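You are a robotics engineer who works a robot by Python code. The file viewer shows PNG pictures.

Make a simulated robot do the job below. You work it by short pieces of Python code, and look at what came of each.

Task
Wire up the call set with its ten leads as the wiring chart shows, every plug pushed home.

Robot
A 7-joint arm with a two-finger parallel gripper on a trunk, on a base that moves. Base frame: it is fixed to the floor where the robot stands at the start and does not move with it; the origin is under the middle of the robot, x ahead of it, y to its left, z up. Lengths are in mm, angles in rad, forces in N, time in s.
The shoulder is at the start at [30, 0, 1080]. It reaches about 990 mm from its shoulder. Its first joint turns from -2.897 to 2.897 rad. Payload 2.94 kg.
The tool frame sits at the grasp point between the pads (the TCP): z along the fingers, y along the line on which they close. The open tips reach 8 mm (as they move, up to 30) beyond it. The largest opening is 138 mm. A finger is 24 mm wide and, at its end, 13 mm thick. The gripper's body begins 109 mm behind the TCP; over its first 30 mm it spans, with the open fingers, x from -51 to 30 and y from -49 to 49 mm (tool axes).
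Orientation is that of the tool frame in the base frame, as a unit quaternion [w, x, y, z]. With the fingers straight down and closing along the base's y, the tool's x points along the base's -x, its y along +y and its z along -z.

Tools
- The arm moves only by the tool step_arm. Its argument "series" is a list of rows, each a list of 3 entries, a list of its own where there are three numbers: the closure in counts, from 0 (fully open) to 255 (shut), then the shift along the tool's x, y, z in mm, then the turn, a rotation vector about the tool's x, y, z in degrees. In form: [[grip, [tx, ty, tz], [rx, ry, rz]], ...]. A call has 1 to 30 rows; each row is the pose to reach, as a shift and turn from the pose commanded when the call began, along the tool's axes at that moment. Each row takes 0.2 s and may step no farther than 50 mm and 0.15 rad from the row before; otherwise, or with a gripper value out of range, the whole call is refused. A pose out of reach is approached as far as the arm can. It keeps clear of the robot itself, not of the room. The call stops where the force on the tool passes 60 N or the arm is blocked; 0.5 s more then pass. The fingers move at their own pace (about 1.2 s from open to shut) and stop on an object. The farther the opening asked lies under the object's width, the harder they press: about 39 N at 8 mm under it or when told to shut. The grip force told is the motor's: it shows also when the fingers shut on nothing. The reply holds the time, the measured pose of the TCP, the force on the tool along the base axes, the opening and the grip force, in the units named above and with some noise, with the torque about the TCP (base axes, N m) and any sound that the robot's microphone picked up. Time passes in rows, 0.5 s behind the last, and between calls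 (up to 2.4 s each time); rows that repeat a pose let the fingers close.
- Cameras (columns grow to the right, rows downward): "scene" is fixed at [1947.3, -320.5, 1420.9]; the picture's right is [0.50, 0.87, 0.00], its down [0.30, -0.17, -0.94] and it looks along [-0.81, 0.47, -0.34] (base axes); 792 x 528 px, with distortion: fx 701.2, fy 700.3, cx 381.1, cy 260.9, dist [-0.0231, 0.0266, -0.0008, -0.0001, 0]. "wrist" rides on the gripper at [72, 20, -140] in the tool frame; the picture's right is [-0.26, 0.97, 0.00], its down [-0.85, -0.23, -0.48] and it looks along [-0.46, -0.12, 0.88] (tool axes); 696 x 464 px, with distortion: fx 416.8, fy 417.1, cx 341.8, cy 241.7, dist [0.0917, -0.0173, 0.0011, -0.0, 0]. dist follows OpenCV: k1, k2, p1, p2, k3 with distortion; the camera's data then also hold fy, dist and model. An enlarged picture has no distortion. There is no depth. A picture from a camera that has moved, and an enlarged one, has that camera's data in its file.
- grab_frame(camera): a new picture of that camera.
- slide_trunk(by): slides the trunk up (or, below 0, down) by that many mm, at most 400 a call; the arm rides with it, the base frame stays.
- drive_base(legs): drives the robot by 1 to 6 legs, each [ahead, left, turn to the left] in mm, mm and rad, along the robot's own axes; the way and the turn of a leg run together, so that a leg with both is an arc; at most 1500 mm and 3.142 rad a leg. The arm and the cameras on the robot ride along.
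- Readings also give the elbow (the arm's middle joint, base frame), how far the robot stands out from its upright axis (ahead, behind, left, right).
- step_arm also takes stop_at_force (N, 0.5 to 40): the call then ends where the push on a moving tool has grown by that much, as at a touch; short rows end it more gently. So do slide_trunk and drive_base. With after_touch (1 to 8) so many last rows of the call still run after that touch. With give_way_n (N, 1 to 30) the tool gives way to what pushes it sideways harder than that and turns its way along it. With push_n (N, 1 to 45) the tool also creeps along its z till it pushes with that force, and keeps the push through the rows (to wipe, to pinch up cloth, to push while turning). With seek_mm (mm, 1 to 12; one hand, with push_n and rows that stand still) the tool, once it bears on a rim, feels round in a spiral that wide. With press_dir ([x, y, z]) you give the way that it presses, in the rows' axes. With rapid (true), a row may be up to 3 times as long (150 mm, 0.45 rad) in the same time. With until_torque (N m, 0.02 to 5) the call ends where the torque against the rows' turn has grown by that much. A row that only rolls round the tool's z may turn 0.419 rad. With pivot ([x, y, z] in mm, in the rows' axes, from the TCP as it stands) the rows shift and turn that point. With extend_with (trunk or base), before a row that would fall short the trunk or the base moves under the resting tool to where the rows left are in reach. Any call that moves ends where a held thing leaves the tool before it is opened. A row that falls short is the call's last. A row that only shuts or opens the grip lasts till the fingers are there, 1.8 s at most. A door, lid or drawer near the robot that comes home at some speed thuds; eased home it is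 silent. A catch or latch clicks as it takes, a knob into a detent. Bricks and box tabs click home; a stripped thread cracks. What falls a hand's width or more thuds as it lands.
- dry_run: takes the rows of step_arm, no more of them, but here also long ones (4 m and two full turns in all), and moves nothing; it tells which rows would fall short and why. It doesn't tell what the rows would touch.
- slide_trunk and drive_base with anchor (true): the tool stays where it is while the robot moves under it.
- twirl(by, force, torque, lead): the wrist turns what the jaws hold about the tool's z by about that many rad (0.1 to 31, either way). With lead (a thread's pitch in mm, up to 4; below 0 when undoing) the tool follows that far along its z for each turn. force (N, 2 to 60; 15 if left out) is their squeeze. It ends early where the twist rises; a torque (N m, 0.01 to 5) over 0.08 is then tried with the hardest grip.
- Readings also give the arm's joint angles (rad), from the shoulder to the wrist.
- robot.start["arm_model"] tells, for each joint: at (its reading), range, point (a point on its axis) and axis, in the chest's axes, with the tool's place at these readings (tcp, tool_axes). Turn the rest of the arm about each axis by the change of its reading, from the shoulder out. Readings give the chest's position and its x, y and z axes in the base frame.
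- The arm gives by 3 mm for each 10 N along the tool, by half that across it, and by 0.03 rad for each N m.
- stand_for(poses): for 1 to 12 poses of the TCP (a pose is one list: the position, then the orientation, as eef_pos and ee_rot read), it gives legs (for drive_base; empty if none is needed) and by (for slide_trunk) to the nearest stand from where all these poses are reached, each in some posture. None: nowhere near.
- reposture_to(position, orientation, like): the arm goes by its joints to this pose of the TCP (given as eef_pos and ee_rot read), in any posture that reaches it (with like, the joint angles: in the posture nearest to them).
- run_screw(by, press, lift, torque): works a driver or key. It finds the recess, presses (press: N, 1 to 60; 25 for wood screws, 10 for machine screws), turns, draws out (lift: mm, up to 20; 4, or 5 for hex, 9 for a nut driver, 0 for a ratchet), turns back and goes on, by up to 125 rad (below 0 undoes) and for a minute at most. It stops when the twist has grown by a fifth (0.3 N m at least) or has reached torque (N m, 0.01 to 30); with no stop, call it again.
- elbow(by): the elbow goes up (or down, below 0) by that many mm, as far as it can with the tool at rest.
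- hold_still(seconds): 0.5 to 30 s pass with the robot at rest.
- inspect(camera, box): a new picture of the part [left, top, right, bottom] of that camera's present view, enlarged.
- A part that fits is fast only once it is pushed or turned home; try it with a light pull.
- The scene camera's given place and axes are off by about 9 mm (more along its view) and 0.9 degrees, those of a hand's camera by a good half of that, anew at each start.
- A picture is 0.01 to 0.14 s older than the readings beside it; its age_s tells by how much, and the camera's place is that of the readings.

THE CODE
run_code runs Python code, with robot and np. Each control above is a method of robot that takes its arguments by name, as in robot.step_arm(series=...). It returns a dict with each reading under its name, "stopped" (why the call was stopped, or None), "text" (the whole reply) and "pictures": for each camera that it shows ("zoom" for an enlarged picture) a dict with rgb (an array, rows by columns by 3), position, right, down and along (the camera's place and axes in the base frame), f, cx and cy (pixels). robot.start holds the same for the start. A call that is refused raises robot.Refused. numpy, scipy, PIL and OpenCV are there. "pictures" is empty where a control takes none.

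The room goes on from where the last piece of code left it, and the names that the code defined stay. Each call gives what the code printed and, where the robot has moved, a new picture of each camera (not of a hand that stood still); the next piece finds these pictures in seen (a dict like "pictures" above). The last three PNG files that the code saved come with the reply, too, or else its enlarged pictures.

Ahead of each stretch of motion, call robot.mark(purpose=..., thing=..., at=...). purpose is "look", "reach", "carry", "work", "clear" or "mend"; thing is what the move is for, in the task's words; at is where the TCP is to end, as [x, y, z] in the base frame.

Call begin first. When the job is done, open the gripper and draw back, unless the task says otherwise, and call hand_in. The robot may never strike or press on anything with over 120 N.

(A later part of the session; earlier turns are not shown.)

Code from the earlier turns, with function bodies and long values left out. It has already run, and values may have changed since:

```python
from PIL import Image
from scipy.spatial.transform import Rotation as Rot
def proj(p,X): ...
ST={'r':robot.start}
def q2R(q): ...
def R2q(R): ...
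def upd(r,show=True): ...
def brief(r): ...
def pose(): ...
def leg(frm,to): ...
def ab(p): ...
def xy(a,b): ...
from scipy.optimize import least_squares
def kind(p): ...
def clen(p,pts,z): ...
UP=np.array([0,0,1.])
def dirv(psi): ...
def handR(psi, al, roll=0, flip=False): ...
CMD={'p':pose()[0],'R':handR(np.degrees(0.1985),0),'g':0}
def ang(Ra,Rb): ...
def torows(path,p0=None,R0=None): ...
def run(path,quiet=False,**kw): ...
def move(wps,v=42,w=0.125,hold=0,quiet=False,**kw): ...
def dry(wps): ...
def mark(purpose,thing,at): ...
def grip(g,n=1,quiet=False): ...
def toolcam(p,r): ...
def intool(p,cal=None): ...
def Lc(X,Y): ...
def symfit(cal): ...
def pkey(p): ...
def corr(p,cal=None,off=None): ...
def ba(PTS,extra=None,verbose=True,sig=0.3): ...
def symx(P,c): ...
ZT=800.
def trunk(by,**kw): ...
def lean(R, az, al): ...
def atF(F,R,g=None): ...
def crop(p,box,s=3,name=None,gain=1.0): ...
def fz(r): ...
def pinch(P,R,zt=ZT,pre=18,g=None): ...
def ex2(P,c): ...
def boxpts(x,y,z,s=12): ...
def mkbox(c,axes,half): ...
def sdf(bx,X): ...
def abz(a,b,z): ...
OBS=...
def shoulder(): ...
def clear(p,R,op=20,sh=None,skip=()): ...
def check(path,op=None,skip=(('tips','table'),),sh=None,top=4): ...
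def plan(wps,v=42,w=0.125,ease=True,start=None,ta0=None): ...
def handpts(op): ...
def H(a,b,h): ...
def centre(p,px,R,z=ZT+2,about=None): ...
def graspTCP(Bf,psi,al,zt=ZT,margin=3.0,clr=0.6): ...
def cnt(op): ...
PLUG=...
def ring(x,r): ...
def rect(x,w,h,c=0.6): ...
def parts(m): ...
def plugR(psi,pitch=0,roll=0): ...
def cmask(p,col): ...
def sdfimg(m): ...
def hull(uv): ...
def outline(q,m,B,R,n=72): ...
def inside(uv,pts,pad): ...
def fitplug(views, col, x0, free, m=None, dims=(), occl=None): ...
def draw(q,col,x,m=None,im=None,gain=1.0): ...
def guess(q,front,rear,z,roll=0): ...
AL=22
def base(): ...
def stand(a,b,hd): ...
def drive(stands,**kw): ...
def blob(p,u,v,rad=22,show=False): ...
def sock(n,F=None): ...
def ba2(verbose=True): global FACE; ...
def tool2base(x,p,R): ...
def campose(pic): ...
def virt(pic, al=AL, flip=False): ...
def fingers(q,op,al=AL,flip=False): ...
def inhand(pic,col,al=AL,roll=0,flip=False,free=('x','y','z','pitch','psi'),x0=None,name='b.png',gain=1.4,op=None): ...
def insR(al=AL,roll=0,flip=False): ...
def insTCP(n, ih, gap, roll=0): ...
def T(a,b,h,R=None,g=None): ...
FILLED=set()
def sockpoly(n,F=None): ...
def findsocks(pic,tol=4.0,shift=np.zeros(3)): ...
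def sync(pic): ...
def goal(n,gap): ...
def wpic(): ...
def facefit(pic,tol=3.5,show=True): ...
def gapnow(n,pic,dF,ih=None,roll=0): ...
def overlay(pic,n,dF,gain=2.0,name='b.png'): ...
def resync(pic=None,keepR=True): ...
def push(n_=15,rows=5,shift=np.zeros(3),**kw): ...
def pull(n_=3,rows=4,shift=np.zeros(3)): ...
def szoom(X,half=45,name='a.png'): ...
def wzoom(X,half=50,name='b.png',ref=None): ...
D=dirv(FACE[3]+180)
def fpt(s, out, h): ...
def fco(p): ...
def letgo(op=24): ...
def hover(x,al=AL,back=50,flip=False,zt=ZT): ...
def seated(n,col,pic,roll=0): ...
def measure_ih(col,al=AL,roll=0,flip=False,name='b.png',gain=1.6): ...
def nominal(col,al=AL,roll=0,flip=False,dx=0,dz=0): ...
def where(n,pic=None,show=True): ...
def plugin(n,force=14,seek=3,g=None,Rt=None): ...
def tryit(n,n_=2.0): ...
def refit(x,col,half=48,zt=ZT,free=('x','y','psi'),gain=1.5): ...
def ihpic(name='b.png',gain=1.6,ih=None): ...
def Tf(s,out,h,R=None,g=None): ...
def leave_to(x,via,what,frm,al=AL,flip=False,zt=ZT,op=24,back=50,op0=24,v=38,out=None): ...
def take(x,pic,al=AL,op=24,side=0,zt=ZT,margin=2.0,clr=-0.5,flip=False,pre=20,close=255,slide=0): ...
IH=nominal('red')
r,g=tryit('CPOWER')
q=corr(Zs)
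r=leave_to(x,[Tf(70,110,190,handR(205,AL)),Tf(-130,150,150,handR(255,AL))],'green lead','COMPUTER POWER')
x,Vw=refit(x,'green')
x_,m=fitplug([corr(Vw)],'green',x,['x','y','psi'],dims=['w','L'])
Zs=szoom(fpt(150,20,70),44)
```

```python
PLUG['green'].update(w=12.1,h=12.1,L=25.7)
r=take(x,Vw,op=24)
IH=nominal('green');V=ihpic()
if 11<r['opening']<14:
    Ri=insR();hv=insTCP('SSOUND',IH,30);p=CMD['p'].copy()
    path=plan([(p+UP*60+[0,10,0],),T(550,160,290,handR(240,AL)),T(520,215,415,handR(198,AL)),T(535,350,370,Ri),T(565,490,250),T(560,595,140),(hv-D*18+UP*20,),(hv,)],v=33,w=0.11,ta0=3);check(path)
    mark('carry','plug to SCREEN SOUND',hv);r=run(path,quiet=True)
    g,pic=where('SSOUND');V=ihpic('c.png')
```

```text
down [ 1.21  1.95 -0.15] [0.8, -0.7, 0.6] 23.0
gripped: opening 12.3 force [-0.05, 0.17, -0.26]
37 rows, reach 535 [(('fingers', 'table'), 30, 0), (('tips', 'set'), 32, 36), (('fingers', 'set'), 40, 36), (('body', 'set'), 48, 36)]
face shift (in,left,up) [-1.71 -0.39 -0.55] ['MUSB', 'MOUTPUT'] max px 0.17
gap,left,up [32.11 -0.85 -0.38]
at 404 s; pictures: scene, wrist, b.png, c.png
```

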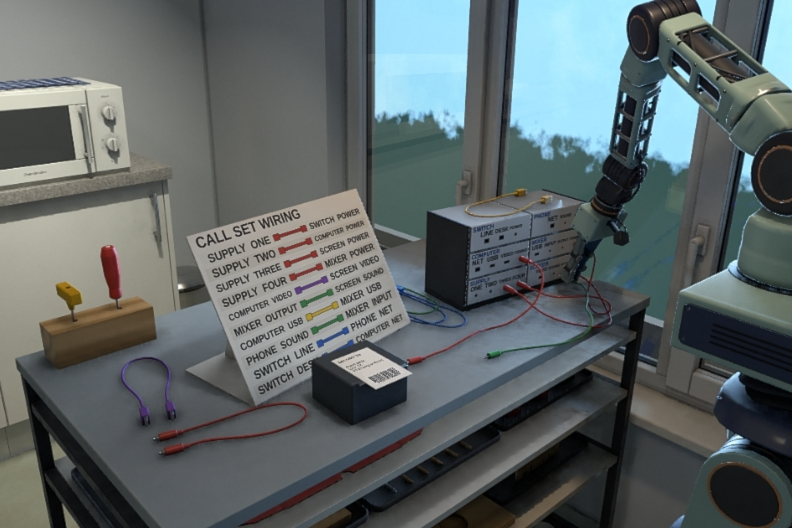

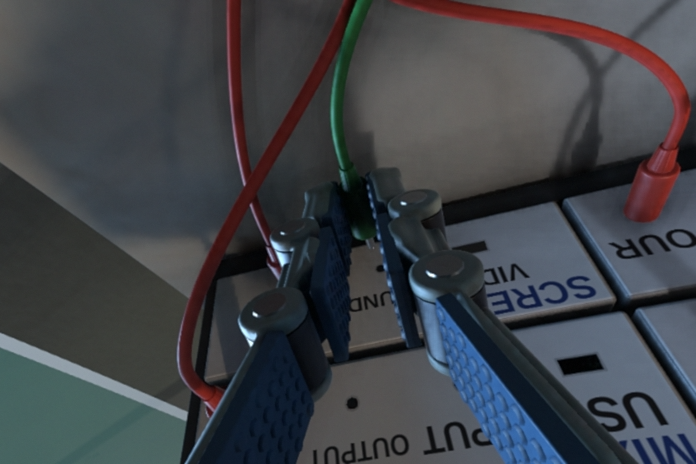

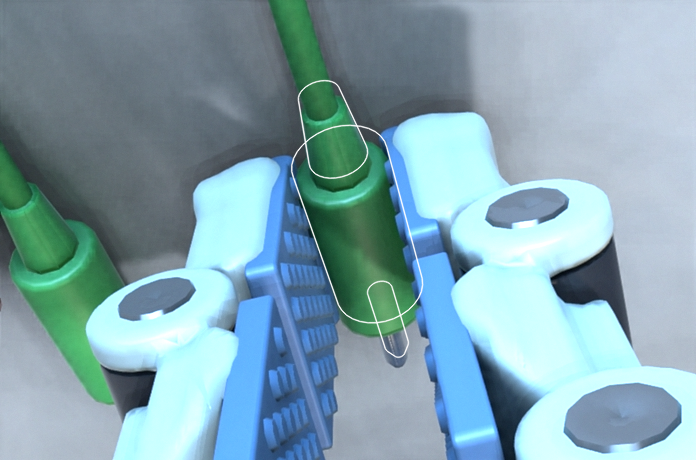

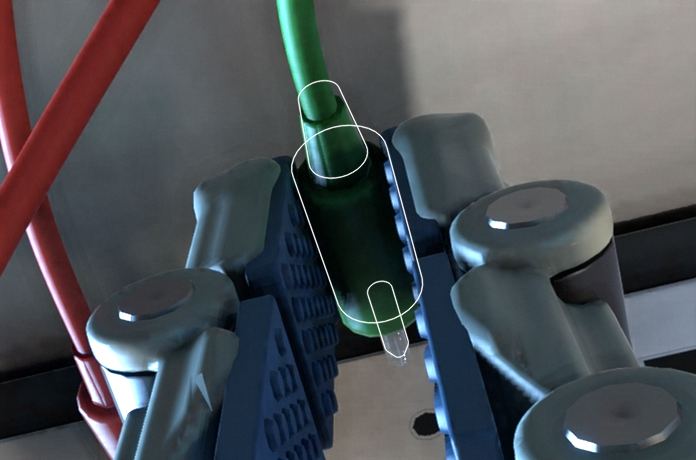

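```python
IH=nominal('green',dx=2.0,dz=0.2)
g,pic=where('SSOUND')
r,g=plugin('SSOUND',g=g)
if g[0]<3 : r,g=tryit('SSOUND')
Zs=szoom(H(570,230,5),44)
```

```text
face shift (in,left,up) [-1.69 -0.39 -0.56] ['MUSB', 'MOUTPUT'] max px 0.18
gap,left,up [30.13 -0.85 -0.18]
t 408.8 F [3.8, 0.1, 1.9] ['heard: snap', 'stopped in row 5: it sank and bears again, or is held from two sides; the commanded pose is now the measured one']
gap,left,up [0.43 0.55 0.23]
pull: F [-3.1, -0.8, -1.2] [-2.62, -0.36, -0.11] None
gap,left,up [0.51 0.52 0.2 ]
at 410 s; pictures: scene, wrist, a.png
```

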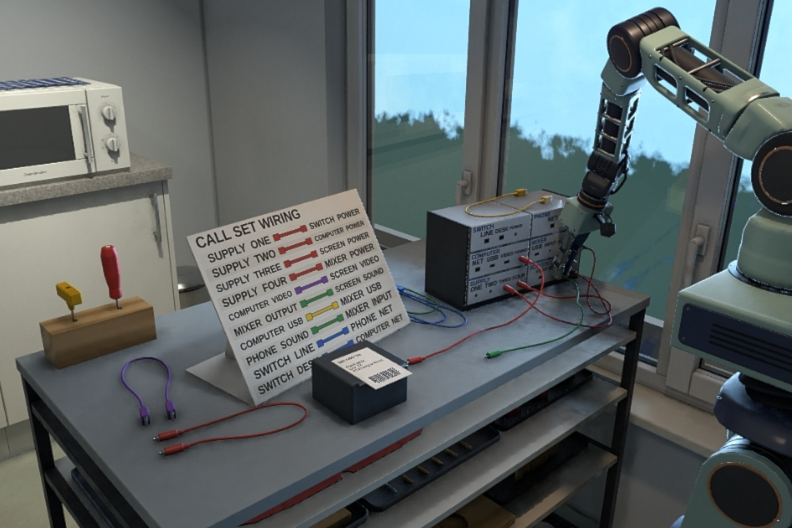

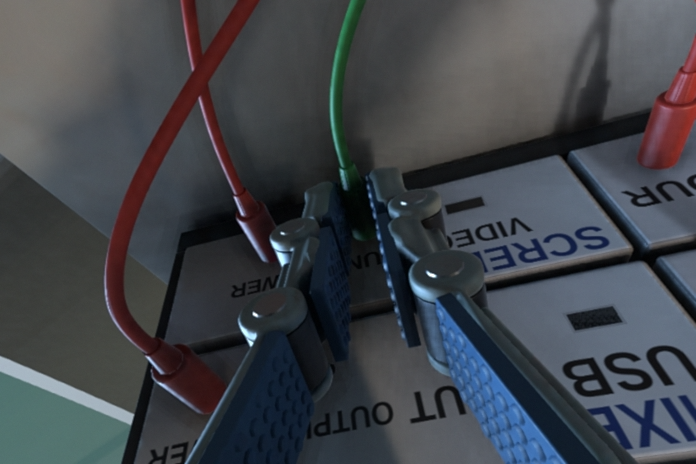

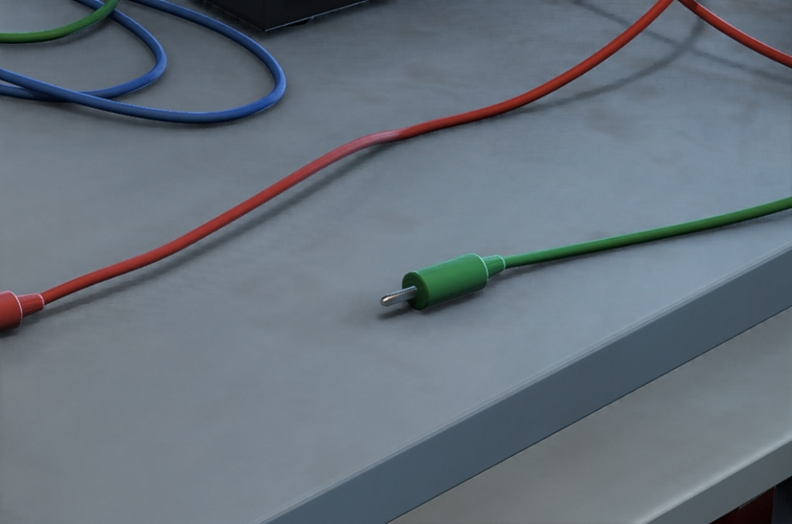

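```python
FILLED.add('SSOUND');Zs_g=Zs
q=corr(Zs);x,_=fitplug([q],'green',guess(q,(415,290),(478,271),806.1),['x','y','psi']);print(ab([x['x'],x['y']]))
r=leave_to(x,[Tf(190,110,175,handR(205,AL)),Tf(30,185,135,handR(250,AL))],'second plug of the green lead','SCREEN SOUND')
x,Vw=refit(x,'green')
```

```text
green {'x': 1042.3, 'y': 434.7, 'z': 806.1, 'psi': -88.7, 'pitch': 0.0, 'roll': 0.0} {} median err 0.23, inliers 59%
[584.94 218.54]
17 rows, reach 566 [(('tips', 'set'), 11, 0), (('fingers', 'set'), 18, 0), (('body', 'set'), 19, 0), (('fingers', 'table'), 64, 0)]
1 rows, reach 458 [(('fingers', 'table'), 25, 0), (('cam', 'table'), 115, 0), (('body', 'table'), 122, 0), (('body', 'set'), 135, 0)]
t 414.2 pos [1043.9, 467.2, 881.4] q [0.136, 0.687, 0.702, -0.13] F [0.2, 0.7, -0.3] open 22.9 gf 0.0 stop None
   J [0.098, 0.81, -0.019, 2.0, 0.913, 0.504, -2.388] base [1502.2, 594.3, -2.98] chest z 1230.4 elbow [1187.7, 572.5, 1454.0]
   extra {"joints allow a turn about the tool's z of": [5.585, -2.269]}
   rows 17 resid [ 2.36 -0.95  0.87] [ 0.32 -0.24 -0.  ]
green {'x': 1041.3, 'y': 439.2, 'z': 806.1, 'psi': -87.0, 'pitch': 0.0, 'roll': 0.0} {} median err 0.13, inliers 100%
at 414 s; pictures: scene, wrist, b.png
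```

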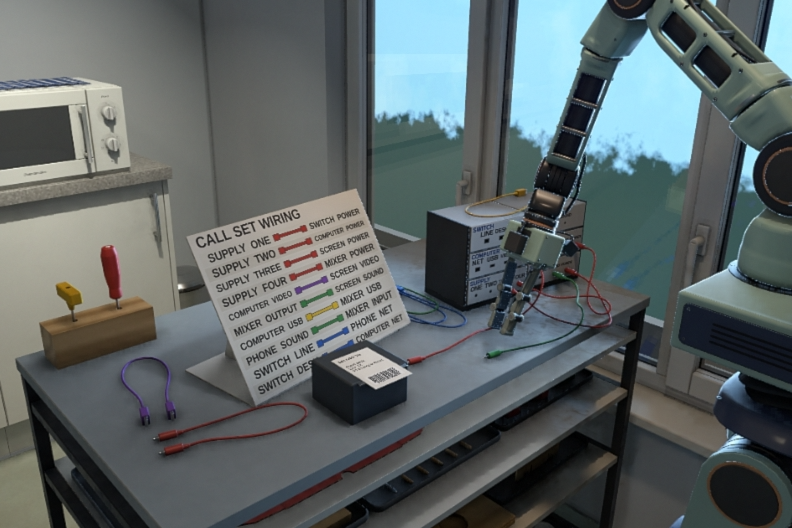

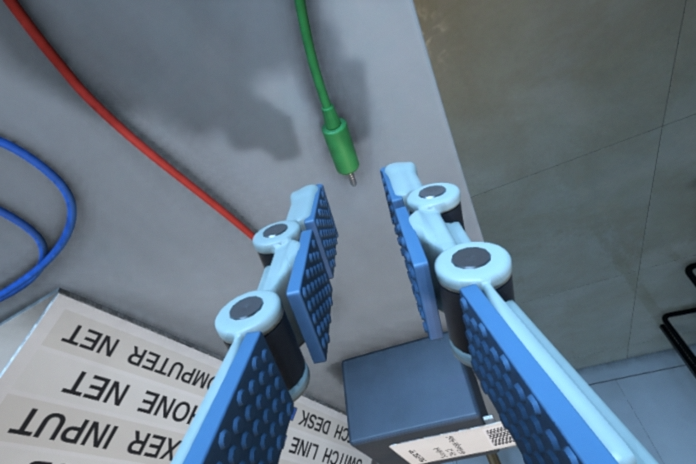

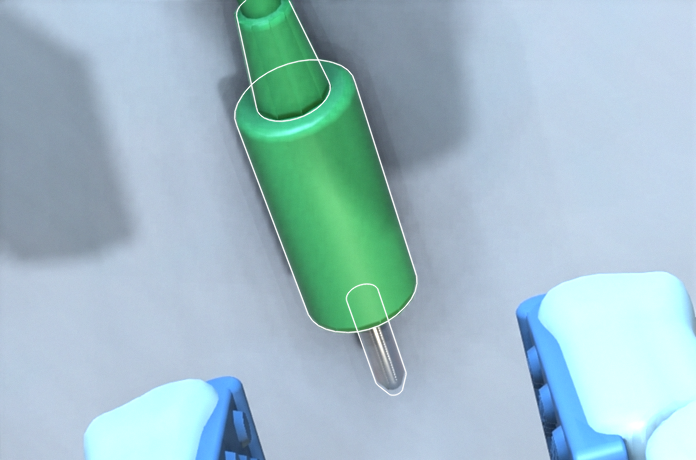

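```python
r=take(x,Vw,op=24)
IH=nominal('green');V=ihpic()
if 11<r['opening']<14:
    Ri=insR();hv=insTCP('MOUTPUT',IH,30);p=CMD['p'].copy()
    path=plan([(p+UP*55+[0,10,0],),Tf(60,190,185,handR(235,AL)),Tf(230,160,185,handR(192,AL)),(hv-D*25+UP*8,Ri),(hv,)],v=32,w=0.11);check(path)
    mark('carry','plug to MIXER OUTPUT',hv);r=run(path,quiet=True)
    g,pic=where('MOUTPUT');V=ihpic('c.png')
```

```text
down [-1.07 -1.55  1.25] [0.2, 0.3, -0.1] 22.9
gripped: opening 12.4 force [0.0, 0.11, -0.17]
22 rows, reach 536 [(('fingers', 'table'), 32, 0), (('tips', 'set'), 32, 21), (('fingers', 'set'), 40, 21), (('body', 'set'), 65, 21)]
face shift (in,left,up) [ 0.12 -0.95 -0.12] ['SVIDEO', 'MUSB', 'MINPUT', 'MOUTPUT', 'PSOUND'] max px 0.18
gap,left,up [27.2   1.45 -1.77]
at 421 s; pictures: scene, wrist, b.png, c.png
```

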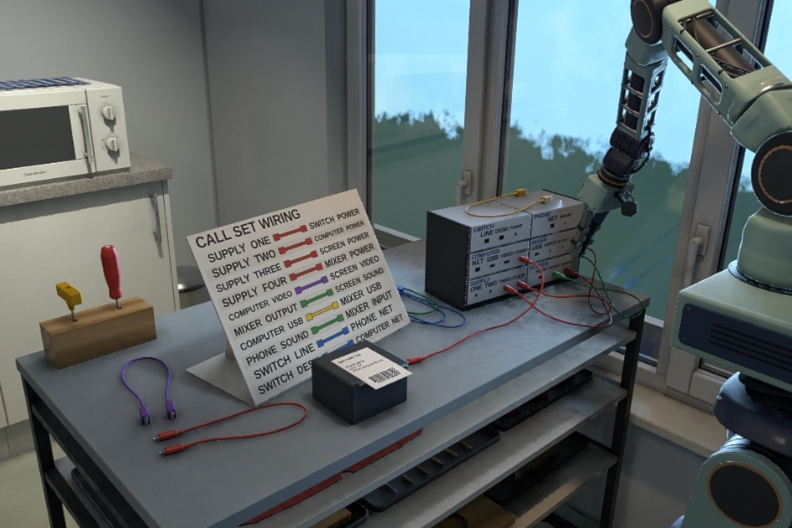

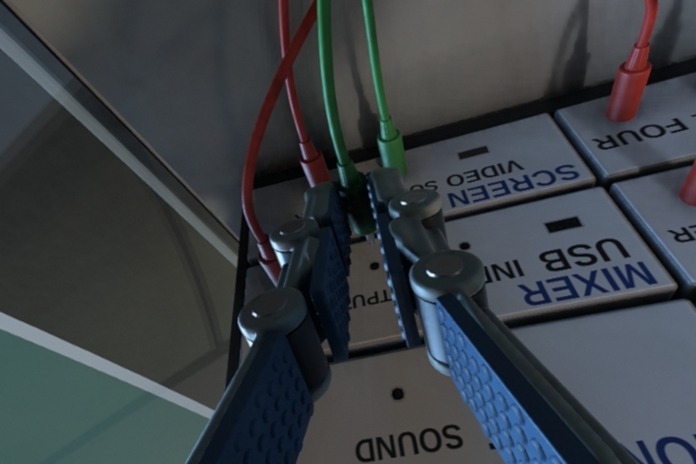

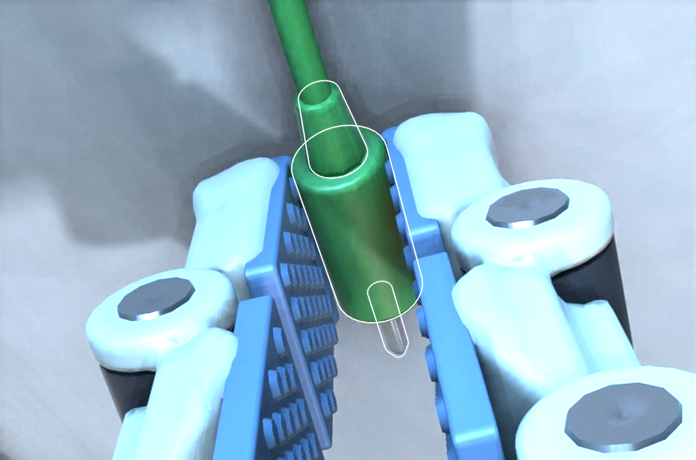

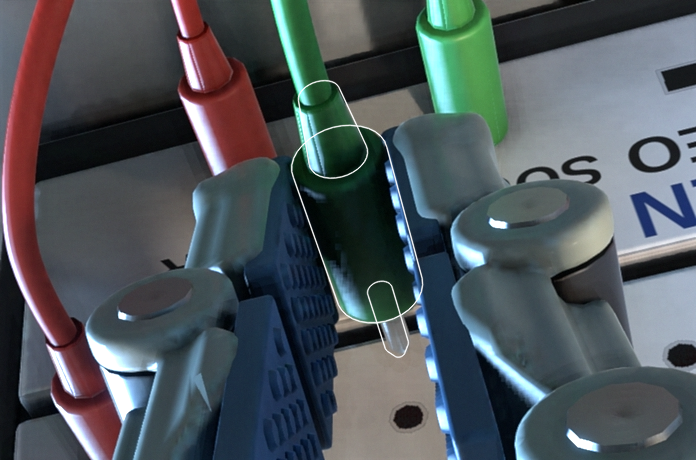

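```python
r,g=plugin('MOUTPUT',g=g)
if g[0]<3: r,g=tryit('MOUTPUT')
if g[0]<3:
    FILLED.add('MOUTPUT')
    x=guess(corr(seen['scene']),(409,362),(420,358.5),806.1);x['psi']=-78;print(ab([x['x'],x['y']]))
    r=leave_to(x,[Tf(190,110,200,handR(205,AL)),Tf(-100,140,150,handR(255,AL))],'second plug of the third red lead','MIXER OUTPUT')
    x,Vw=refit(x,'red')
```

```text
t 426.1 F [3.3, -1.0, 1.6] ['heard: snap', 'stopped in row 5: it sank and bears again, or is held from two sides; the commanded pose is now the measured one']
gap,left,up [0.75 0.26 0.69]
pull: F [-2.3, 0.7, -1.0] [-2.26, 0.29, -0.65] None
gap,left,up [0.82 0.26 0.71]
[504.34  91.09]
19 rows, reach 571 [(('tips', 'set'), 9, 0), (('fingers', 'set'), 16, 0), (('body', 'set'), 54, 0), (('fingers', 'table'), 73, 18)]
1 rows, reach 558 [(('fingers', 'table'), 25, 0), (('fingers', 'chart'), 74, 0), (('tips', 'parcel'), 75, 0), (('tips', 'chart'), 76, 0)]
t 432.1 pos [983.2, 327.1, 884.0] q [0.153, 0.617, 0.763, -0.118] F [0.3, -0.2, -0.2] open 23.2 gf 0.0 stop None
   J [-0.194, 0.963, -0.065, 1.595, 0.731, 0.688, -2.058] base [1502.2, 594.3, -2.98] chest z 1231.5 elbow [1173.1, 481.9, 1407.2]
   extra {"joints allow a turn about the tool's z of": [5.236, -2.094]}
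   rows 19 resid [1.5  0.62 3.47] [-0.16 -0.55  0.18]
red {'x': 988.3, 'y': 294.7, 'z': 806.1, 'psi': -90.5, 'pitch': 0.0, 'roll': 0.0} {} median err 0.11, inliers 100%
at 432 s; pictures: scene, wrist, b.png
```

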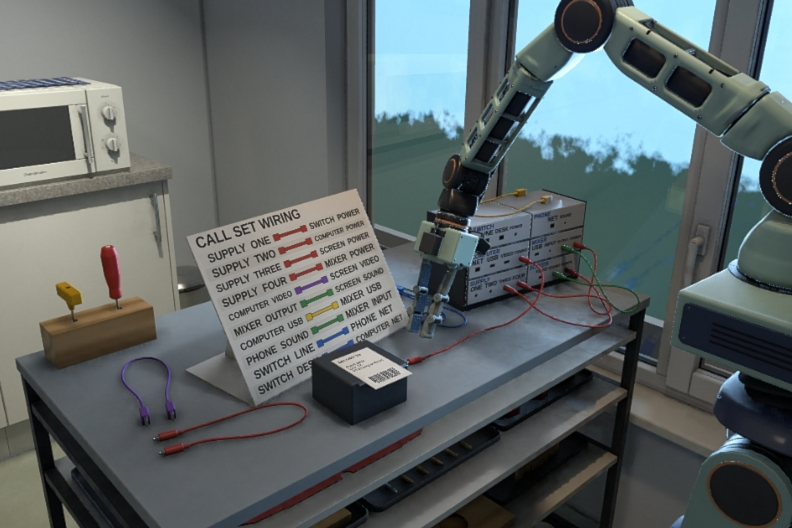

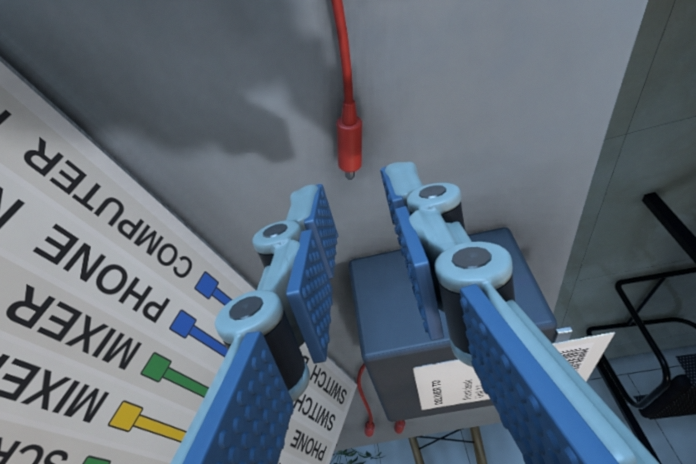

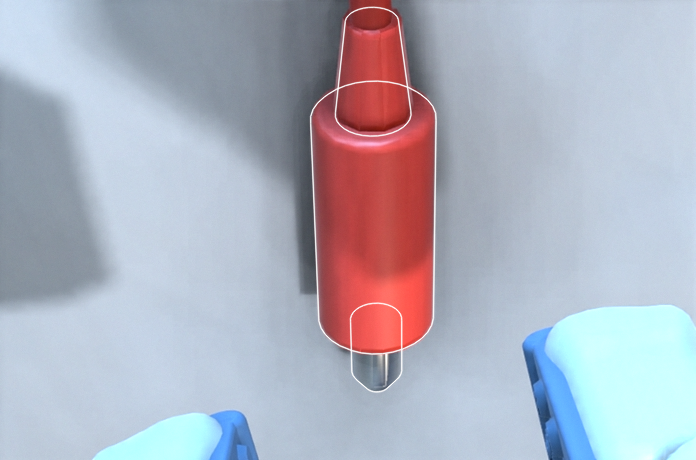

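```python
def take(x,pic,al=AL,op=24,side=0,zt=ZT,margin=2.3,clr=-0.2,flip=False,pre=20,close=255,slide=0):
    p=campose(pic)[0];p[2]=(p[2]+pose()[0][2])/2;CMD['p']=p;d=dirv(x['psi'])
    R=handR(x['psi'],al,flip=flip);G=graspTCP([x['x'],x['y'],0],x['psi'],al,zt,margin,clr)+np.cross(UP,d)*side;g=cnt(op)
    if slide: path=plan([(G+UP*pre+d*slide,R,g),(G+UP*3+d*slide*0.85,R,g),(G+UP*1.8+d*2,R,g)],v=14)
    else: path=plan([(G+UP*pre,R,g),(G+UP*3,R,g)],v=24)
    path+=[(G+UP*0.7,R,g),(G,R,g)]
    r=run(path,quiet=True);print('down',np.array(r['eef_pos'])-G,r['wrist_force'],r['opening'])
    if fz(r)>7: print('something under the tips');return r
    r=run([(G,R,close)],quiet=True);print('gripped: opening',r['opening'],'force',r.get('mean force'));return r
r=take(x,Vw,op=24)
IH=nominal('red')
if 11<r['opening']<14:
    Ri=insR();hv=insTCP('TWO',IH,26);p=CMD['p'].copy()
    path=plan([(p+UP*50+[4,10,0],),Tf(-110,170,150,handR(232,AL)),Tf(25,140,130,handR(190,AL)),(hv-D*25+UP*14,Ri),(hv,)],v=32,w=0.11);check(path)
    mark('carry','plug to SUPPLY TWO',hv);r=run(path,quiet=True)
    g,pic=where('TWO');V=ihpic('c.png')
```

```text
down [-0.51  0.59  0.75] [0.0, -1.2, -0.2] 23.2
gripped: opening 12.2 force [-0.2, -0.35, -0.21]
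21 rows, reach 530 [(('tips', 'set'), 28, 20), (('fingers', 'table'), 32, 0), (('fingers', 'set'), 36, 20), (('body', 'set'), 44, 20)]
face shift (in,left,up) [-1.63 -0.78 -0.01] ['ONE', 'TWO', 'CUSB'] max px 0.39
gap,left,up [24.17  1.07 -1.18]
at 439 s; pictures: scene, wrist, c.png
```

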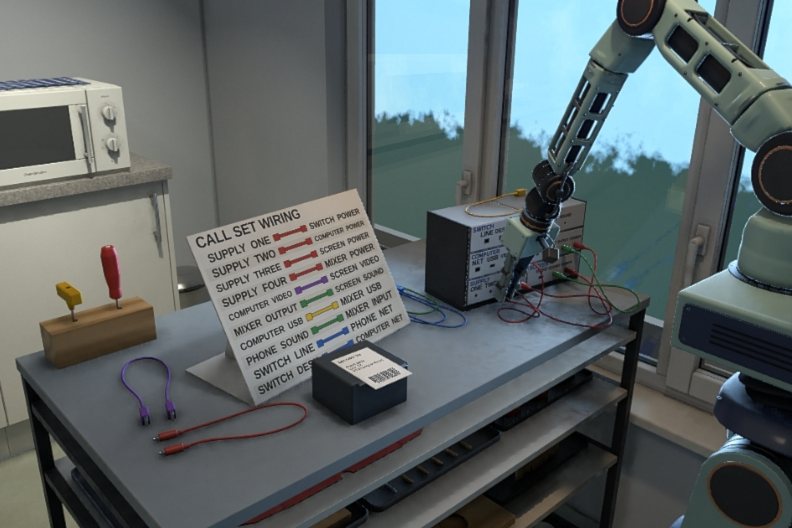

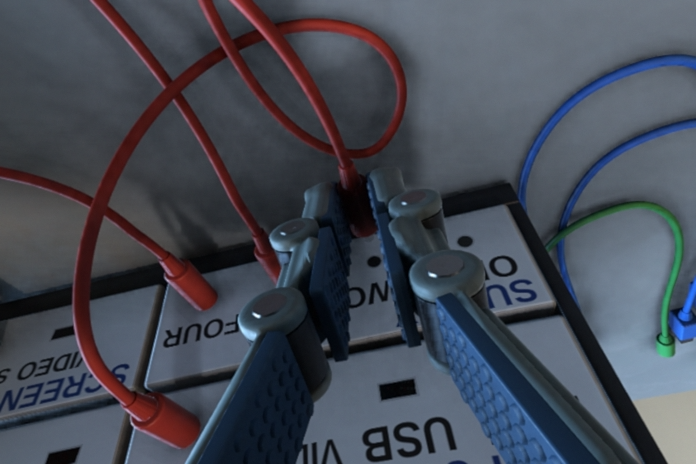

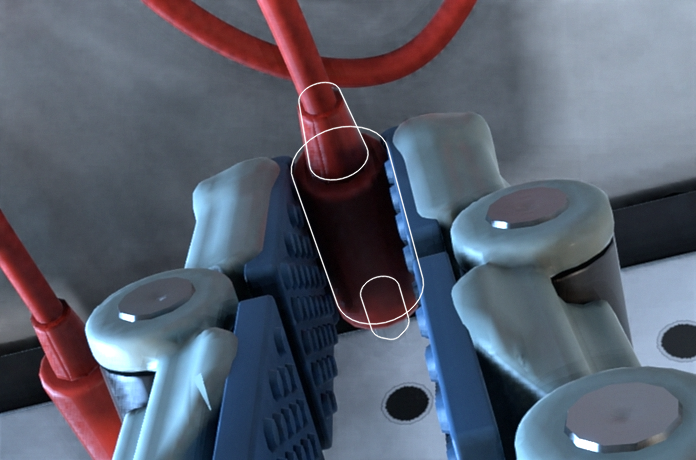

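```python
IH=nominal('red',dx=0.6);g[0]-=0.6
r,g=plugin('TWO',g=g)
if g[0]<3: r,g=tryit('TWO')
xp=dict(x=957.5,y=-167,z=810,psi=-6,pitch=0,roll=90)
sh=np.append(xy(920,-260),1230);hv,Rg,G=hover(xp);print(ab(G));check([(hv,Rg,208),(G,Rg,208)],sh=sh,top=6)
```

```text
t 443.9 F [3.9, -0.1, 2.2] ['heard: snap', 'stopped in row 5: it sank and bears again, or is held from two sides; the commanded pose is now the measured one']
gap,left,up [1.1  0.31 0.49]
pull: F [-4.8, -0.5, 1.5] [-2.24, -0.14, 1.18] None
gap,left,up [1.04 0.33 0.37]
[ 359.09 -346.95]
2 rows, reach 676 [(('fingers', 'table'), 25, 1), (('arm', 'chart'), 43, 1), (('body', 'chart'), 54, 0), (('neck', 'chart'), 62, 0), (('cam', 'chart'), 70, 0), (('fingers', 'chart'), 75, 0)]
at 445 s; pictures: scene, wrist
```

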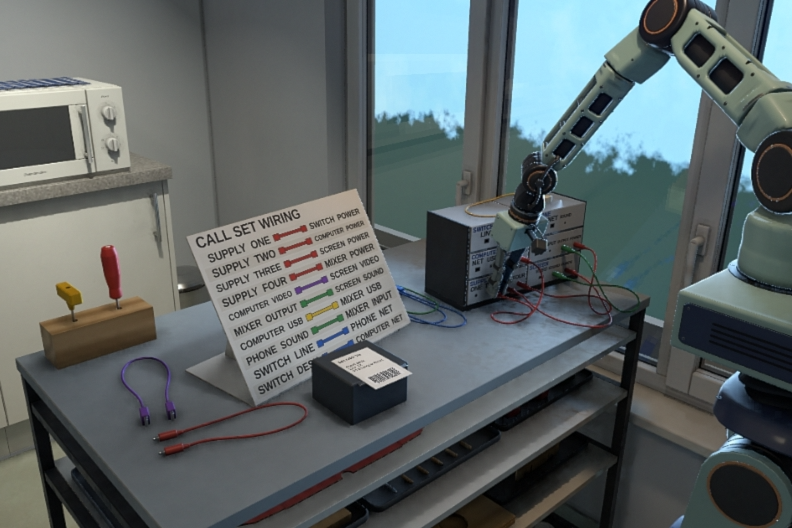

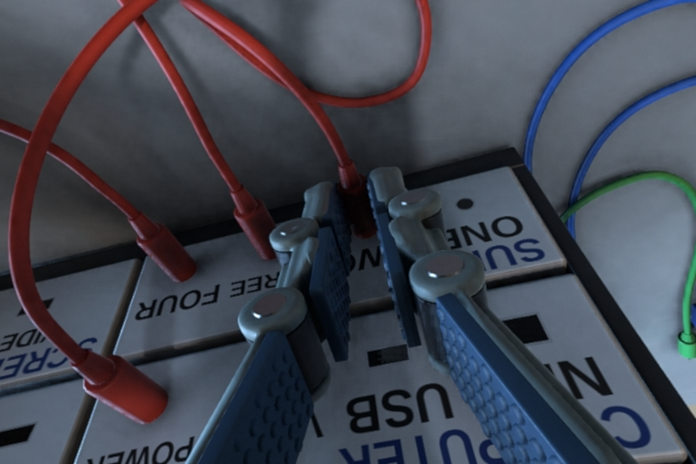

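```python
FILLED.add('TWO')
mark('clear','plug in SUPPLY TWO',H(660,260,220))
letgo();p=CMD['p'].copy()
path=plan([(p-CMD['R'][:,2]*25-D*9,),Tf(25,110,170,handR(205,AL)),T(650,270,230,handR(265,AL))],v=38);check(path)
r=run(path,quiet=True)
Zs=szoom(fpt(150,40,70),48)
for n,c in (('TWO','red'),('SSOUND','green'),('MOUTPUT','green')): seated(n,c,Zs)
Zp=szoom([950,-150,810],44,'b.png')
mark('reach','purple lead',G)
r=drive([stand(1045,-215,180),stand(950,-262,180)])
```

```text
15 rows, reach 512 [(('tips', 'set'), 11, 0), (('fingers', 'set'), 18, 0), (('body', 'set'), 19, 0), (('fingers', 'table'), 64, 0)]
t 448.9 pos [1029.3, 554.6, 1010.0] q [0.084, 0.885, 0.422, -0.178] F [0.0, 0.2, -1.0] open 23.1 gf 0.1 stop None
   J [1.37, 1.536, 1.644, 2.213, 1.593, -1.215, -3.016] base [1502.2, 594.3, -2.98] chest z 1230.0 elbow [1311.0, 912.7, 1244.3]
   extra {'out of reach, approached as far as the arm can': 'row 10 (row 10: joint 7 at its end (1 is at the shoulder); short by 18.0 mm and 0.105 rad)', "joints allow a turn about the tool's z of": [5.934, 0.0]}
   rows 15 resid [-66.51  56.57 -20.  ] [ -0.63   0.35 -34.03]
['t: 448.9'] ['out of reach, approached as far as the arm can: row 10 (row 10: joint 7 at its end (1 is at the shoulder); short by 18.0 mm and 0.105 rad)', "joints allow a turn about the tool's z of: [5.934, 0.0]"]
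red {'x': 850.8, 'y': 590.3, 'z': 835.9, 'psi': 183.9, 'pitch': 0.0, 'roll': 0.0} {} median err 0.49, inliers 51%
TWO gap -0.7 up -0.1
green {'x': 837.0, 'y': 787.8, 'z': 835.1, 'psi': 183.9, 'pitch': 0.0, 'roll': 0.0} {} median err 0.33, inliers 60%
SSOUND gap -1.0 up -0.9
green {'x': 836.0, 'y': 808.7, 'z': 895.7, 'psi': 183.9, 'pitch': 0.0, 'roll': 0.0} {} median err 0.28, inliers 91%
MOUTPUT gap -0.6 up -0.3
legs [[12.75, 498.85, 0.04], [95.0, 47.0, 0.0]]
t 454.9 pos [1024.3, -23.7, 1011.2] q [0.089, 0.876, 0.44, -0.175] F [-0.1, 0.5, -0.4] open 23.1 gf 0.1 stop None
   J [1.368, 1.534, 1.642, 2.213, 1.595, -1.213, -3.014] base [1492.6, 35.6, -2.946] chest z 1230.5 elbow [1290.8, 346.6, 1243.6]
   at [ 947. -262.] -180.3 cmd resid [ 2.98 -3.55  1.2 ] [504.0, 283.0, 283.0, 411.0]
at 455 s; pictures: scene, wrist, a.png, b.png
```

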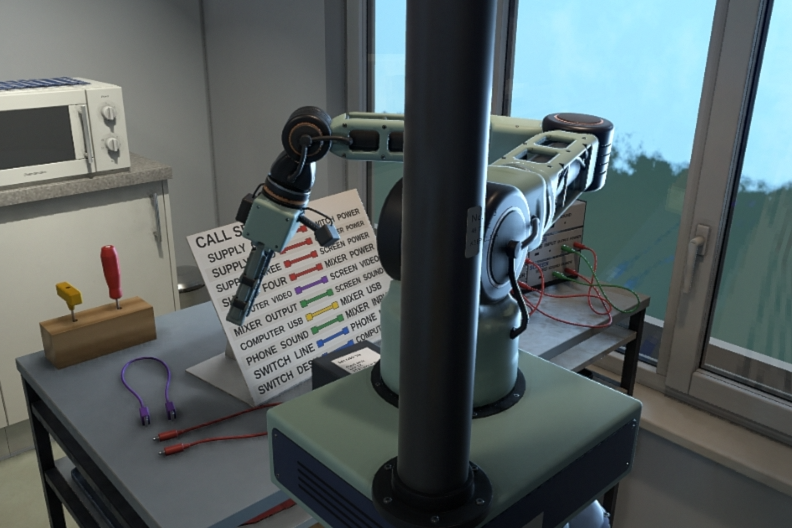

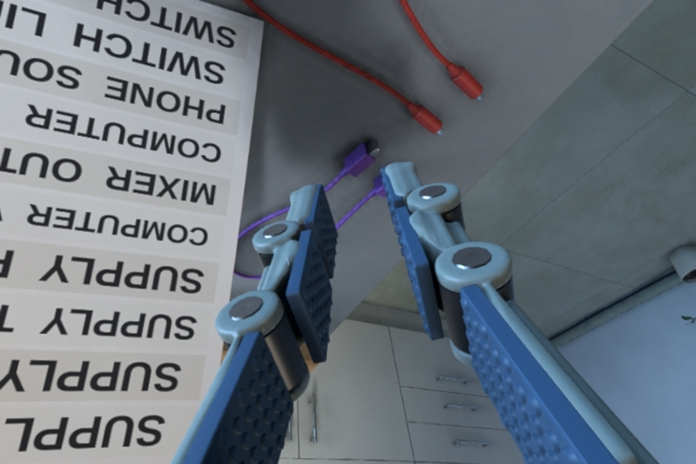

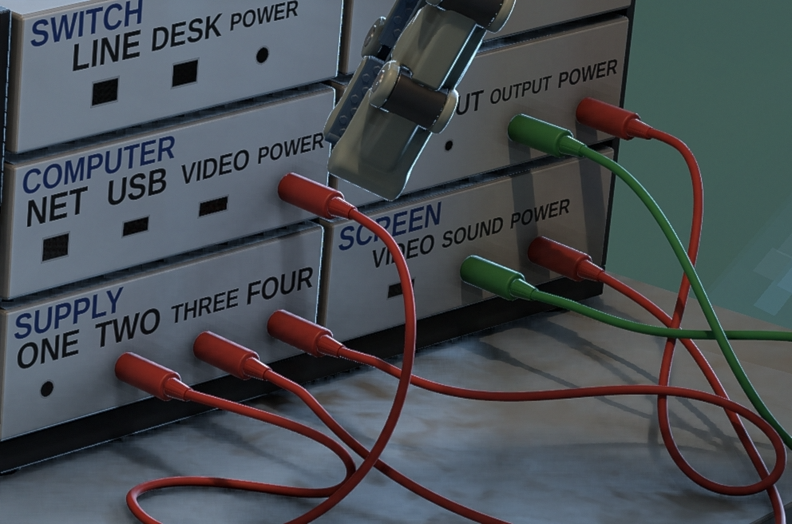

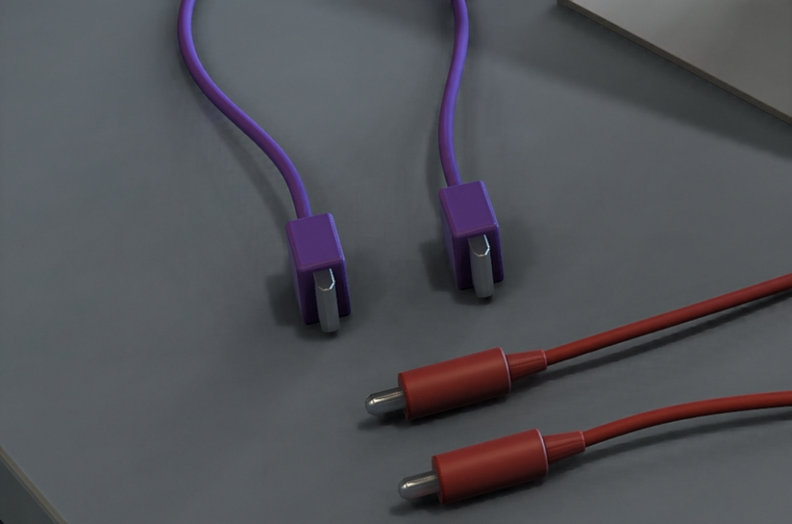

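```python
AM=robot.start['arm_model'];J0=np.array(AM['at']);JR=np.array(AM['range']);AP=np.array(AM['point']);AX=np.array(AM['axis']);AX/=np.linalg.norm(AX,axis=1)[:,None]
def chest(): return np.array(ST['r']['chest position'],float),np.array(ST['r']['chest axes'],float).T
def fk(J,ch=None):
    cp,cR=ch or chest();R=np.eye(3);t=np.zeros(3);pts=[];axs=[]
    for i in range(7):
        pts.append(R@AP[i]+t);axs.append(R@AX[i]);Ri_=Rot.from_rotvec(AX[i]*(J[i]-J0[i])).as_matrix()
        t=t+R@(AP[i]-Ri_@AP[i]);R=R@Ri_
    p=R@np.array(AM['tcp'])+t;Rt=R@np.array(AM['tool_axes']).T
    return cp+cR@p,cR@Rt,cp+np.array(pts)@cR.T,np.array(axs)@cR.T
def ik(p,R,J,ch=None,like=None,it=60):
    J=np.array(J,float)
    for k in range(it):
        q,Q,pts,axs=fk(J,ch);e=np.concatenate([(p-q)/300,Rot.from_matrix(R@Q.T).as_rotvec()])
        A=np.vstack([np.cross(axs,q-pts).T/300,axs.T]);Ai=A.T@np.linalg.inv(A@A.T+1e-4*np.eye(6));dJ=Ai@e
        if like is not None and k<it-10: dJ+=(np.eye(7)-Ai@A)@((np.array(like)-J)*np.array([.3,.1,.6,.1,.15,.1,.05]))*0.7
        J=np.clip(J+dJ/max(1,np.abs(dJ).max()/0.3),JR[:,0]+0.02,JR[:,1]-0.02)
        if like is None and np.abs(e).max()<1e-4: break
    return J,np.abs(e).max()
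Jn=np.array(ST['r']['joint angles']);print(fk(Jn)[0],pose()[0],fk(Jn)[2][3],ST['r']['elbow'])
q=corr(Zp);xp,m=fitplug([q],'purple',guess(q,(324,295),(310,245),810,90),['x','y','psi']);xp2,m=fitplug([q],'purple',guess(q,(480,258),(463,208),810,90),['x','y','psi'])
hv,Rg,G=hover(xp,back=60)
for j7 in (-2.6,2.6):
    J,e=ik(hv,Rg,[0,1.2,0,0.7,0,1.5,j7],like=[-0.2,1.2,0,0.7,0,1.5,j7]);print(J,e,fk(J)[2][3],ik(G,Rg,J))
```

```text
[1024.38  -22.93 1009.72] [1024.3  -23.7 1011.2] [1290.41  347.49 1246.32] [1290.8, 346.6, 1243.6]
purple {'x': 952.6, 'y': -170.4, 'z': 810.0, 'psi': -6.0, 'pitch': 0.0, 'roll': 90.0} {} median err 0.27, inliers 76%
purple {'x': 958.4, 'y': -131.2, 'z': 810.0, 'psi': -5.5, 'pitch': 0.0, 'roll': 90.0} {} median err 0.11, inliers 87%
[-0.07  1.3   0.01  0.81  0.13  1.39 -2.8 ] 7.579122514774402e-16 [1121.01  -66.98 1293.62] (array([-0.08,  1.39,  0.01,  0.81,  0.13,  1.3 , -2.81]), np.float64(2.2674447942942305e-07))
[-0.34  1.39 -0.71  0.81  0.82  1.52  2.98] 0.23821975699887302 [1144.   -134.72 1268.29] (array([-0.48,  1.68, -1.28,  0.82,  1.44,  1.67,  2.98]), np.float64(0.12225562444656285))
at 455 s; pictures: none, as the robot has not moved
```

```python
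def checkJ(Js,op=23,skip=(('tips','table'),),top=4,ch=None):
    best={}
    for i,J in enumerate(Js):
        p,R,pts,_=fk(J,ch)
        items=[(n,p+Hh@R.T,0) for n,Hh in handpts(op).items()]+[('fore',np.linspace(pts[5],pts[3],12),52),('upper',np.linspace(pts[3],pts[1],10),62)]
        for n,X,rad in items:
            for o,bx in OBS.items():
                if (n,o) in skip: continue
                d=sdf(bx,X).min()-rad
                if d<best.get((n,o),(1e9,))[0]: best[(n,o)]=(d,i)
    print([(k,round(v[0]),v[1]) for k,v in sorted(best.items(),key=lambda kv:kv[1])[:top]])
xp.update(x=957.,y=-171.)
hv,Rg,G=hover(xp,back=60);hi=hv+[15,-10,75]
Jt,e=ik(hi,Rg,[0,1.2,0,0.7,0,1.5,-2.7],like=[-0.1,1.2,0,0.7,0,1.5,-2.7]);print(Jt,e)
Js=np.linspace(Jn,Jt,21);checkJ(Js)
print(np.array([[*ab(fk(J)[0]),fk(J)[0][2]-800] for J in Js[::2]]).round())
```

```text
[-0.09  1.11  0.03  0.98  0.13  1.41 -2.77] 1.5158245029548805e-15
[(('cam', 'chart'), -4, 8), (('fore', 'chart'), -1, 15), (('body', 'chart'), 10, 6), (('neck', 'chart'), 16, 16)]
[[ 476. -226.  210.]
 [ 401. -257.  180.]
 [ 338. -287.  153.]
 [ 291. -319.  132.]
 [ 262. -355.  118.]
 [ 255. -392.  108.]
 [ 268. -421.   99.]
 [ 293. -435.   93.]
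 [ 323. -426.   95.]
 [ 347. -398.  116.]
 [ 360. -360.  165.]]
at 455 s; pictures: none, as the robot has not moved
```

```python
for (a,b,h,psi) in [(480,-350,280,340),(540,-350,300,330),(520,-370,380,340),(450,-370,380,350)]:
    R_=handR(psi,AL);Jt,e=ik(H(a,b,h),R_,[0,0.8,0,1.3,0,1.4,-2.5],like=[-0.1,0.8,0,1.3,0,1.4,-2.5]);print((a,b,h,psi),Jt,round(e,4))
    Js=np.linspace(Jn,Jt,21);checkJ(Js)
    print(np.array([[*ab(fk(J)[0]),fk(J)[0][2]-800] for J in Js[::4]]).round().tolist())
```

```text
(480, -350, 280, 340) [-0.06  0.57  0.01  1.64  0.22  1.25 -2.63] 0.0
[(('fingers', 'chart'), 49, 3), (('tips', 'chart'), 53, 2), (('cam', 'chart'), 60, 10), (('body', 'chart'), 70, 6)]
[[476.0, -226.0, 210.0], [382.0, -303.0, 165.0], [344.0, -380.0, 149.0], [368.0, -433.0, 154.0], [425.0, -422.0, 188.0], [480.0, -350.0, 280.0]]
(540, -350, 300, 330) [-0.05  0.38 -0.    1.89  0.29  1.17 -2.53] 0.0
[(('fingers', 'chart'), 61, 3), (('tips', 'chart'), 62, 2), (('body', 'chart'), 94, 6), (('cam', 'chart'), 95, 11)]
[[476.0, -226.0, 210.0], [404.0, -307.0, 165.0], [383.0, -380.0, 150.0], [414.0, -424.0, 161.0], [473.0, -412.0, 206.0], [540.0, -350.0, 300.0]]
(520, -370, 380, 340) [-0.1   0.36  0.02  1.67  0.23  1.43 -2.54] 0.0
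[(('fingers', 'chart'), 52, 3), (('tips', 'chart'), 54, 2), (('cam', 'chart'), 77, 9), (('body', 'chart'), 79, 6)]
[[476.0, -226.0, 210.0], [378.0, -308.0, 178.0], [341.0, -394.0, 182.0], [375.0, -453.0, 210.0], [445.0, -442.0, 267.0], [520.0, -370.0, 380.0]]
(450, -370, 380, 350) [-0.11  0.57  0.03  1.33  0.17  1.58 -2.66] 0.0
[(('cam', 'chart'), 36, 8), (('fingers', 'chart'), 37, 3), (('tips', 'chart'), 43, 2), (('body', 'chart'), 46, 6)]
[[476.0, -226.0, 210.0], [350.0, -300.0, 180.0], [291.0, -386.0, 188.0], [316.0, -454.0, 214.0], [384.0, -446.0, 262.0], [450.0, -370.0, 380.0]]
at 455 s; pictures: none, as the robot has not moved
```

```python
def Jnow(): return np.array(ST['r']['joint angles'],float)
def repost(p,R,J):
    r=robot.reposture_to(position=[float(a) for a in p],orientation=R2q(R),like=[float(a) for a in J]);upd(r);CMD.update(p=np.array(p,float),R=R);return r
def follow(path,J=None,show=True):
    J=Jnow() if J is None else J;Js=[];worst=0
    for p,R,g in path:
        J,e=ik(p,R,J,it=25);Js.append(J);worst=max(worst,e)
    Js=np.array(Js)
    if show: print('J end',Js[-1],'J6 range',Js[:,5].min().round(2),Js[:,5].max().round(2),'J7',Js[:,6].min().round(2),Js[:,6].max().round(2),'J5',Js[:,4].min().round(2),Js[:,4].max().round(2),'max step',np.abs(np.diff(Js,axis=0)).max().round(2) if len(Js)>1 else 0,'err',round(worst,4));checkJ(Js)
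    return Js
def dryp(path):
    idx=np.unique(np.linspace(0,len(path)-1,min(len(path),30)).round().astype(int))
    r=robot.dry_run(series=torows([path[i] for i in idx]));print('dry:',r['text']);return r['text'].startswith('every row is in reach')
R_=handR(330,AL);pt=H(540,-350,300);Jt,e=ik(pt,R_,[0,0.8,0,1.3,0,1.4,-2.5],like=[-0.1,0.8,0,1.3,0,1.4,-2.5])
mark('reach','purple lead',G)
r=repost(pt,R_,Jt)
path=plan([(hv+[25,-10,70],handR(348,AL)),(hv,Rg,cnt(26))],v=36);follow(path)
if dryp(path+[(G,Rg,cnt(26))]):
    r=run(path);x,Vw=refit(xp,'purple',half=55)
```

```text
t 458.7 pos [1110.7, -131.7, 1100.3] q [0.184, 0.256, 0.948, -0.049] F [0.0, 0.9, -0.1] open 23.1 gf 0.0 stop None
   J [-0.009, 0.379, 0.04, 1.894, 0.274, 1.162, -2.51] base [1492.2, 35.3, -2.946] chest z 1230.0 elbow [1303.2, -5.6, 1554.3]
J end [-0.05  1.28  0.06  0.85  0.08  1.37 -2.78] J6 range 1.17 1.37 J7 -2.78 -2.51 J5 0.08 0.27 max step 0.12 err 0.0
[(('cam', 'chart'), 43, 6), (('body', 'chart'), 55, 9), (('neck', 'chart'), 66, 10), (('fingers', 'chart'), 77, 9)]
dry: every row is in reach
t 461.4 pos [920.8, -166.2, 890.1] q [0.191, 0.051, 0.98, -0.009] F [-0.5, 0.2, -0.1] open 25.1 gf 0.2 stop None
   J [-0.049, 1.292, 0.077, 0.836, 0.07, 1.375, -2.777] base [1492.2, 35.3, -2.946] chest z 1230.6 elbow [1119.7, -63.1, 1300.1]
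   extra {"joints allow a turn about the tool's z of": [6.109, -0.349]}
   rows 11 resid [-1.02  1.1  -0.07] [ 0.1  -0.06  0.07]
purple {'x': 948.6, 'y': -169.6, 'z': 810.0, 'psi': -4.0, 'pitch': 0.0, 'roll': 90.0} {} median err 0.15, inliers 95%
at 461 s; pictures: scene, wrist, b.png
```

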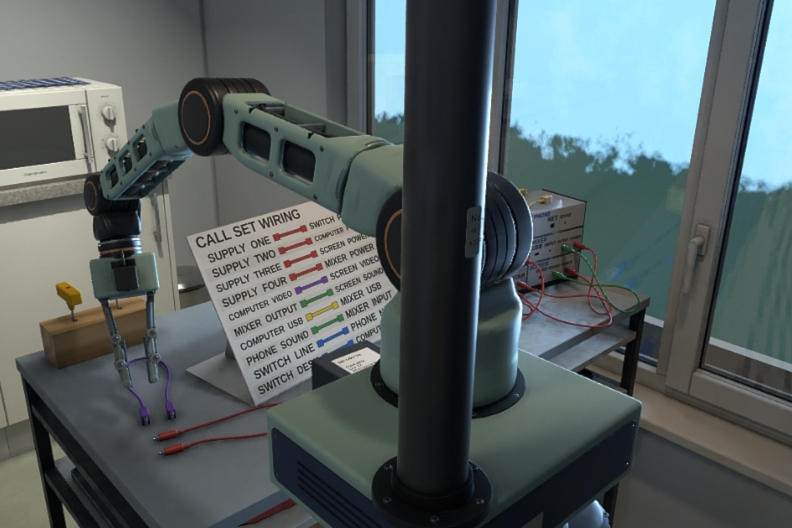

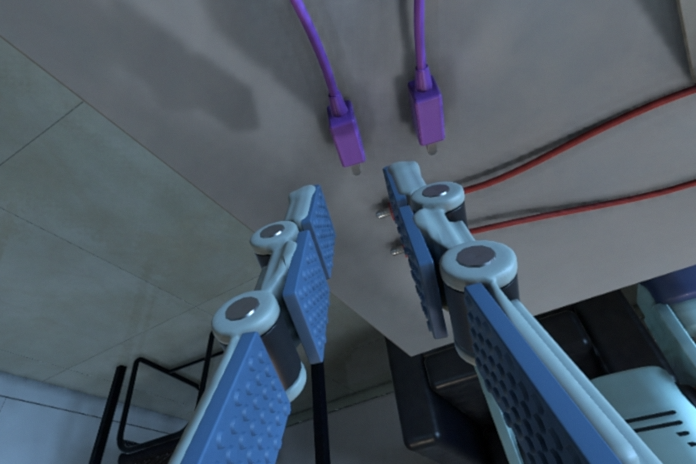

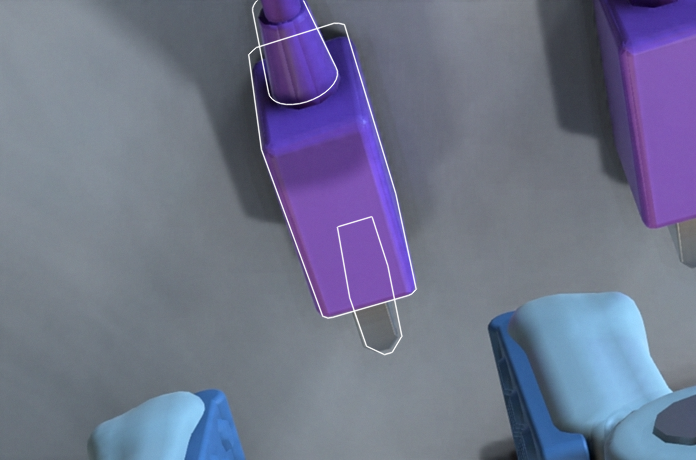

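```python
def boxfit(q,corners,x0,zt=ZT):
    # corners: {(front 0/ rear 1, side +1 left/-1 right, top 1/bottom 0): (u,v)} of a plug standing on the table
    def f(v):
        X,Y,psi,L,Wd,Ht=v;d=dirv(psi);l=np.cross(UP,d)
        return np.concatenate([proj(q,np.array([X,Y,zt])-d*L*k[0]+l*Wd/2*k[1]+UP*Ht*k[2])-uv for k,uv in corners.items()])
    s=least_squares(f,[x0['x'],x0['y'],x0['psi'],25,12,18]);print('x,y,psi,L,width,height',s.x,'rms',np.sqrt((s.fun**2).mean()).round(1));return s.x
q=corr(Vw,off={})
v=boxfit(q,{(0,-1,1):(323,319),(0,1,1):(416,292),(1,-1,1):(264,153),(1,1,1):(369,119),(1,-1,0):(252,65),(1,1,0):(349,36)},x)
v2=boxfit(corr(Zp),{(0,-1,1):(298,274),(0,1,1):(345,262),(1,-1,1):(286,221),(1,1,1):(332,211),(0,-1,0):(305,325),(0,1,0):(351,314)},x)
```

```text
x,y,psi,L,width,height [ 950.4  -169.96   -4.67   24.86   11.81   17.22] rms 1.0
x,y,psi,L,width,height [ 950.41 -170.04   -5.92   27.6    11.92   15.9 ] rms 0.5
at 461 s; pictures: none, as the robot has not moved
```

```python
PLUG['purple'].update(w=17,h=12,L=25.5,tip=10,tw=14,th=4.5,rl=10,r0=3.7,r1=2.5)
x.update(x=v[0],y=v[1],psi=v[2],z=808.5)
r=take(x,Vw,op=25)
IH=nominal('purple',roll=90,dx=0.4);V=ihpic()
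if 10.5<r['opening']<14:
    p=CMD['p'].copy()
    path=plan([(p+UP*70,),T(400,-345,300,handR(325,AL)),T(470,-330,470,handR(260,AL)),T(520,-290,560,handR(195,AL))],v=34,w=0.125,ta0=4);follow(path)
    mark('carry','purple lead',insTCP('CVIDEO',IH,25,-90))
    if dryp(path): r=run(path)
```

```text
down [ 0.75 -0.63  0.55] [-0.3, -0.2, 0.2] 24.1
gripped: opening 12.4 force [0.13, 0.0, 0.05]
J end [ 0.03 -0.25  0.08  1.85  0.02  1.16 -0.01] J6 range 1.13 1.39 J7 -2.8 -0.01 J5 0.02 0.42 max step 0.15 err 0.0001
[(('fingers', 'table'), 29, 0), (('cam', 'chart'), 42, 6), (('fore', 'chart'), 52, 0), (('body', 'chart'), 54, 4)]
dry: every row is in reach
t 471.2 pos [1080.6, -77.3, 1360.8] q [0.025, 0.973, 0.127, -0.189] F [0.3, 1.2, -1.0] open 12.4 gf 38.9 stop None
   J [-0.113, -0.248, -0.03, 1.847, -0.017, 1.157, 0.026] base [1492.2, 35.3, -2.946] chest z 1230.2 elbow [1516.7, 46.8, 1588.5]
   extra {"joints allow a turn about the tool's z of": [0.0, -4.014]}
   rows 31 resid [ 0.75 -0.66  0.8 ] [-0.03 -0.02 -0.12]
at 472 s; pictures: scene, wrist, b.png
```

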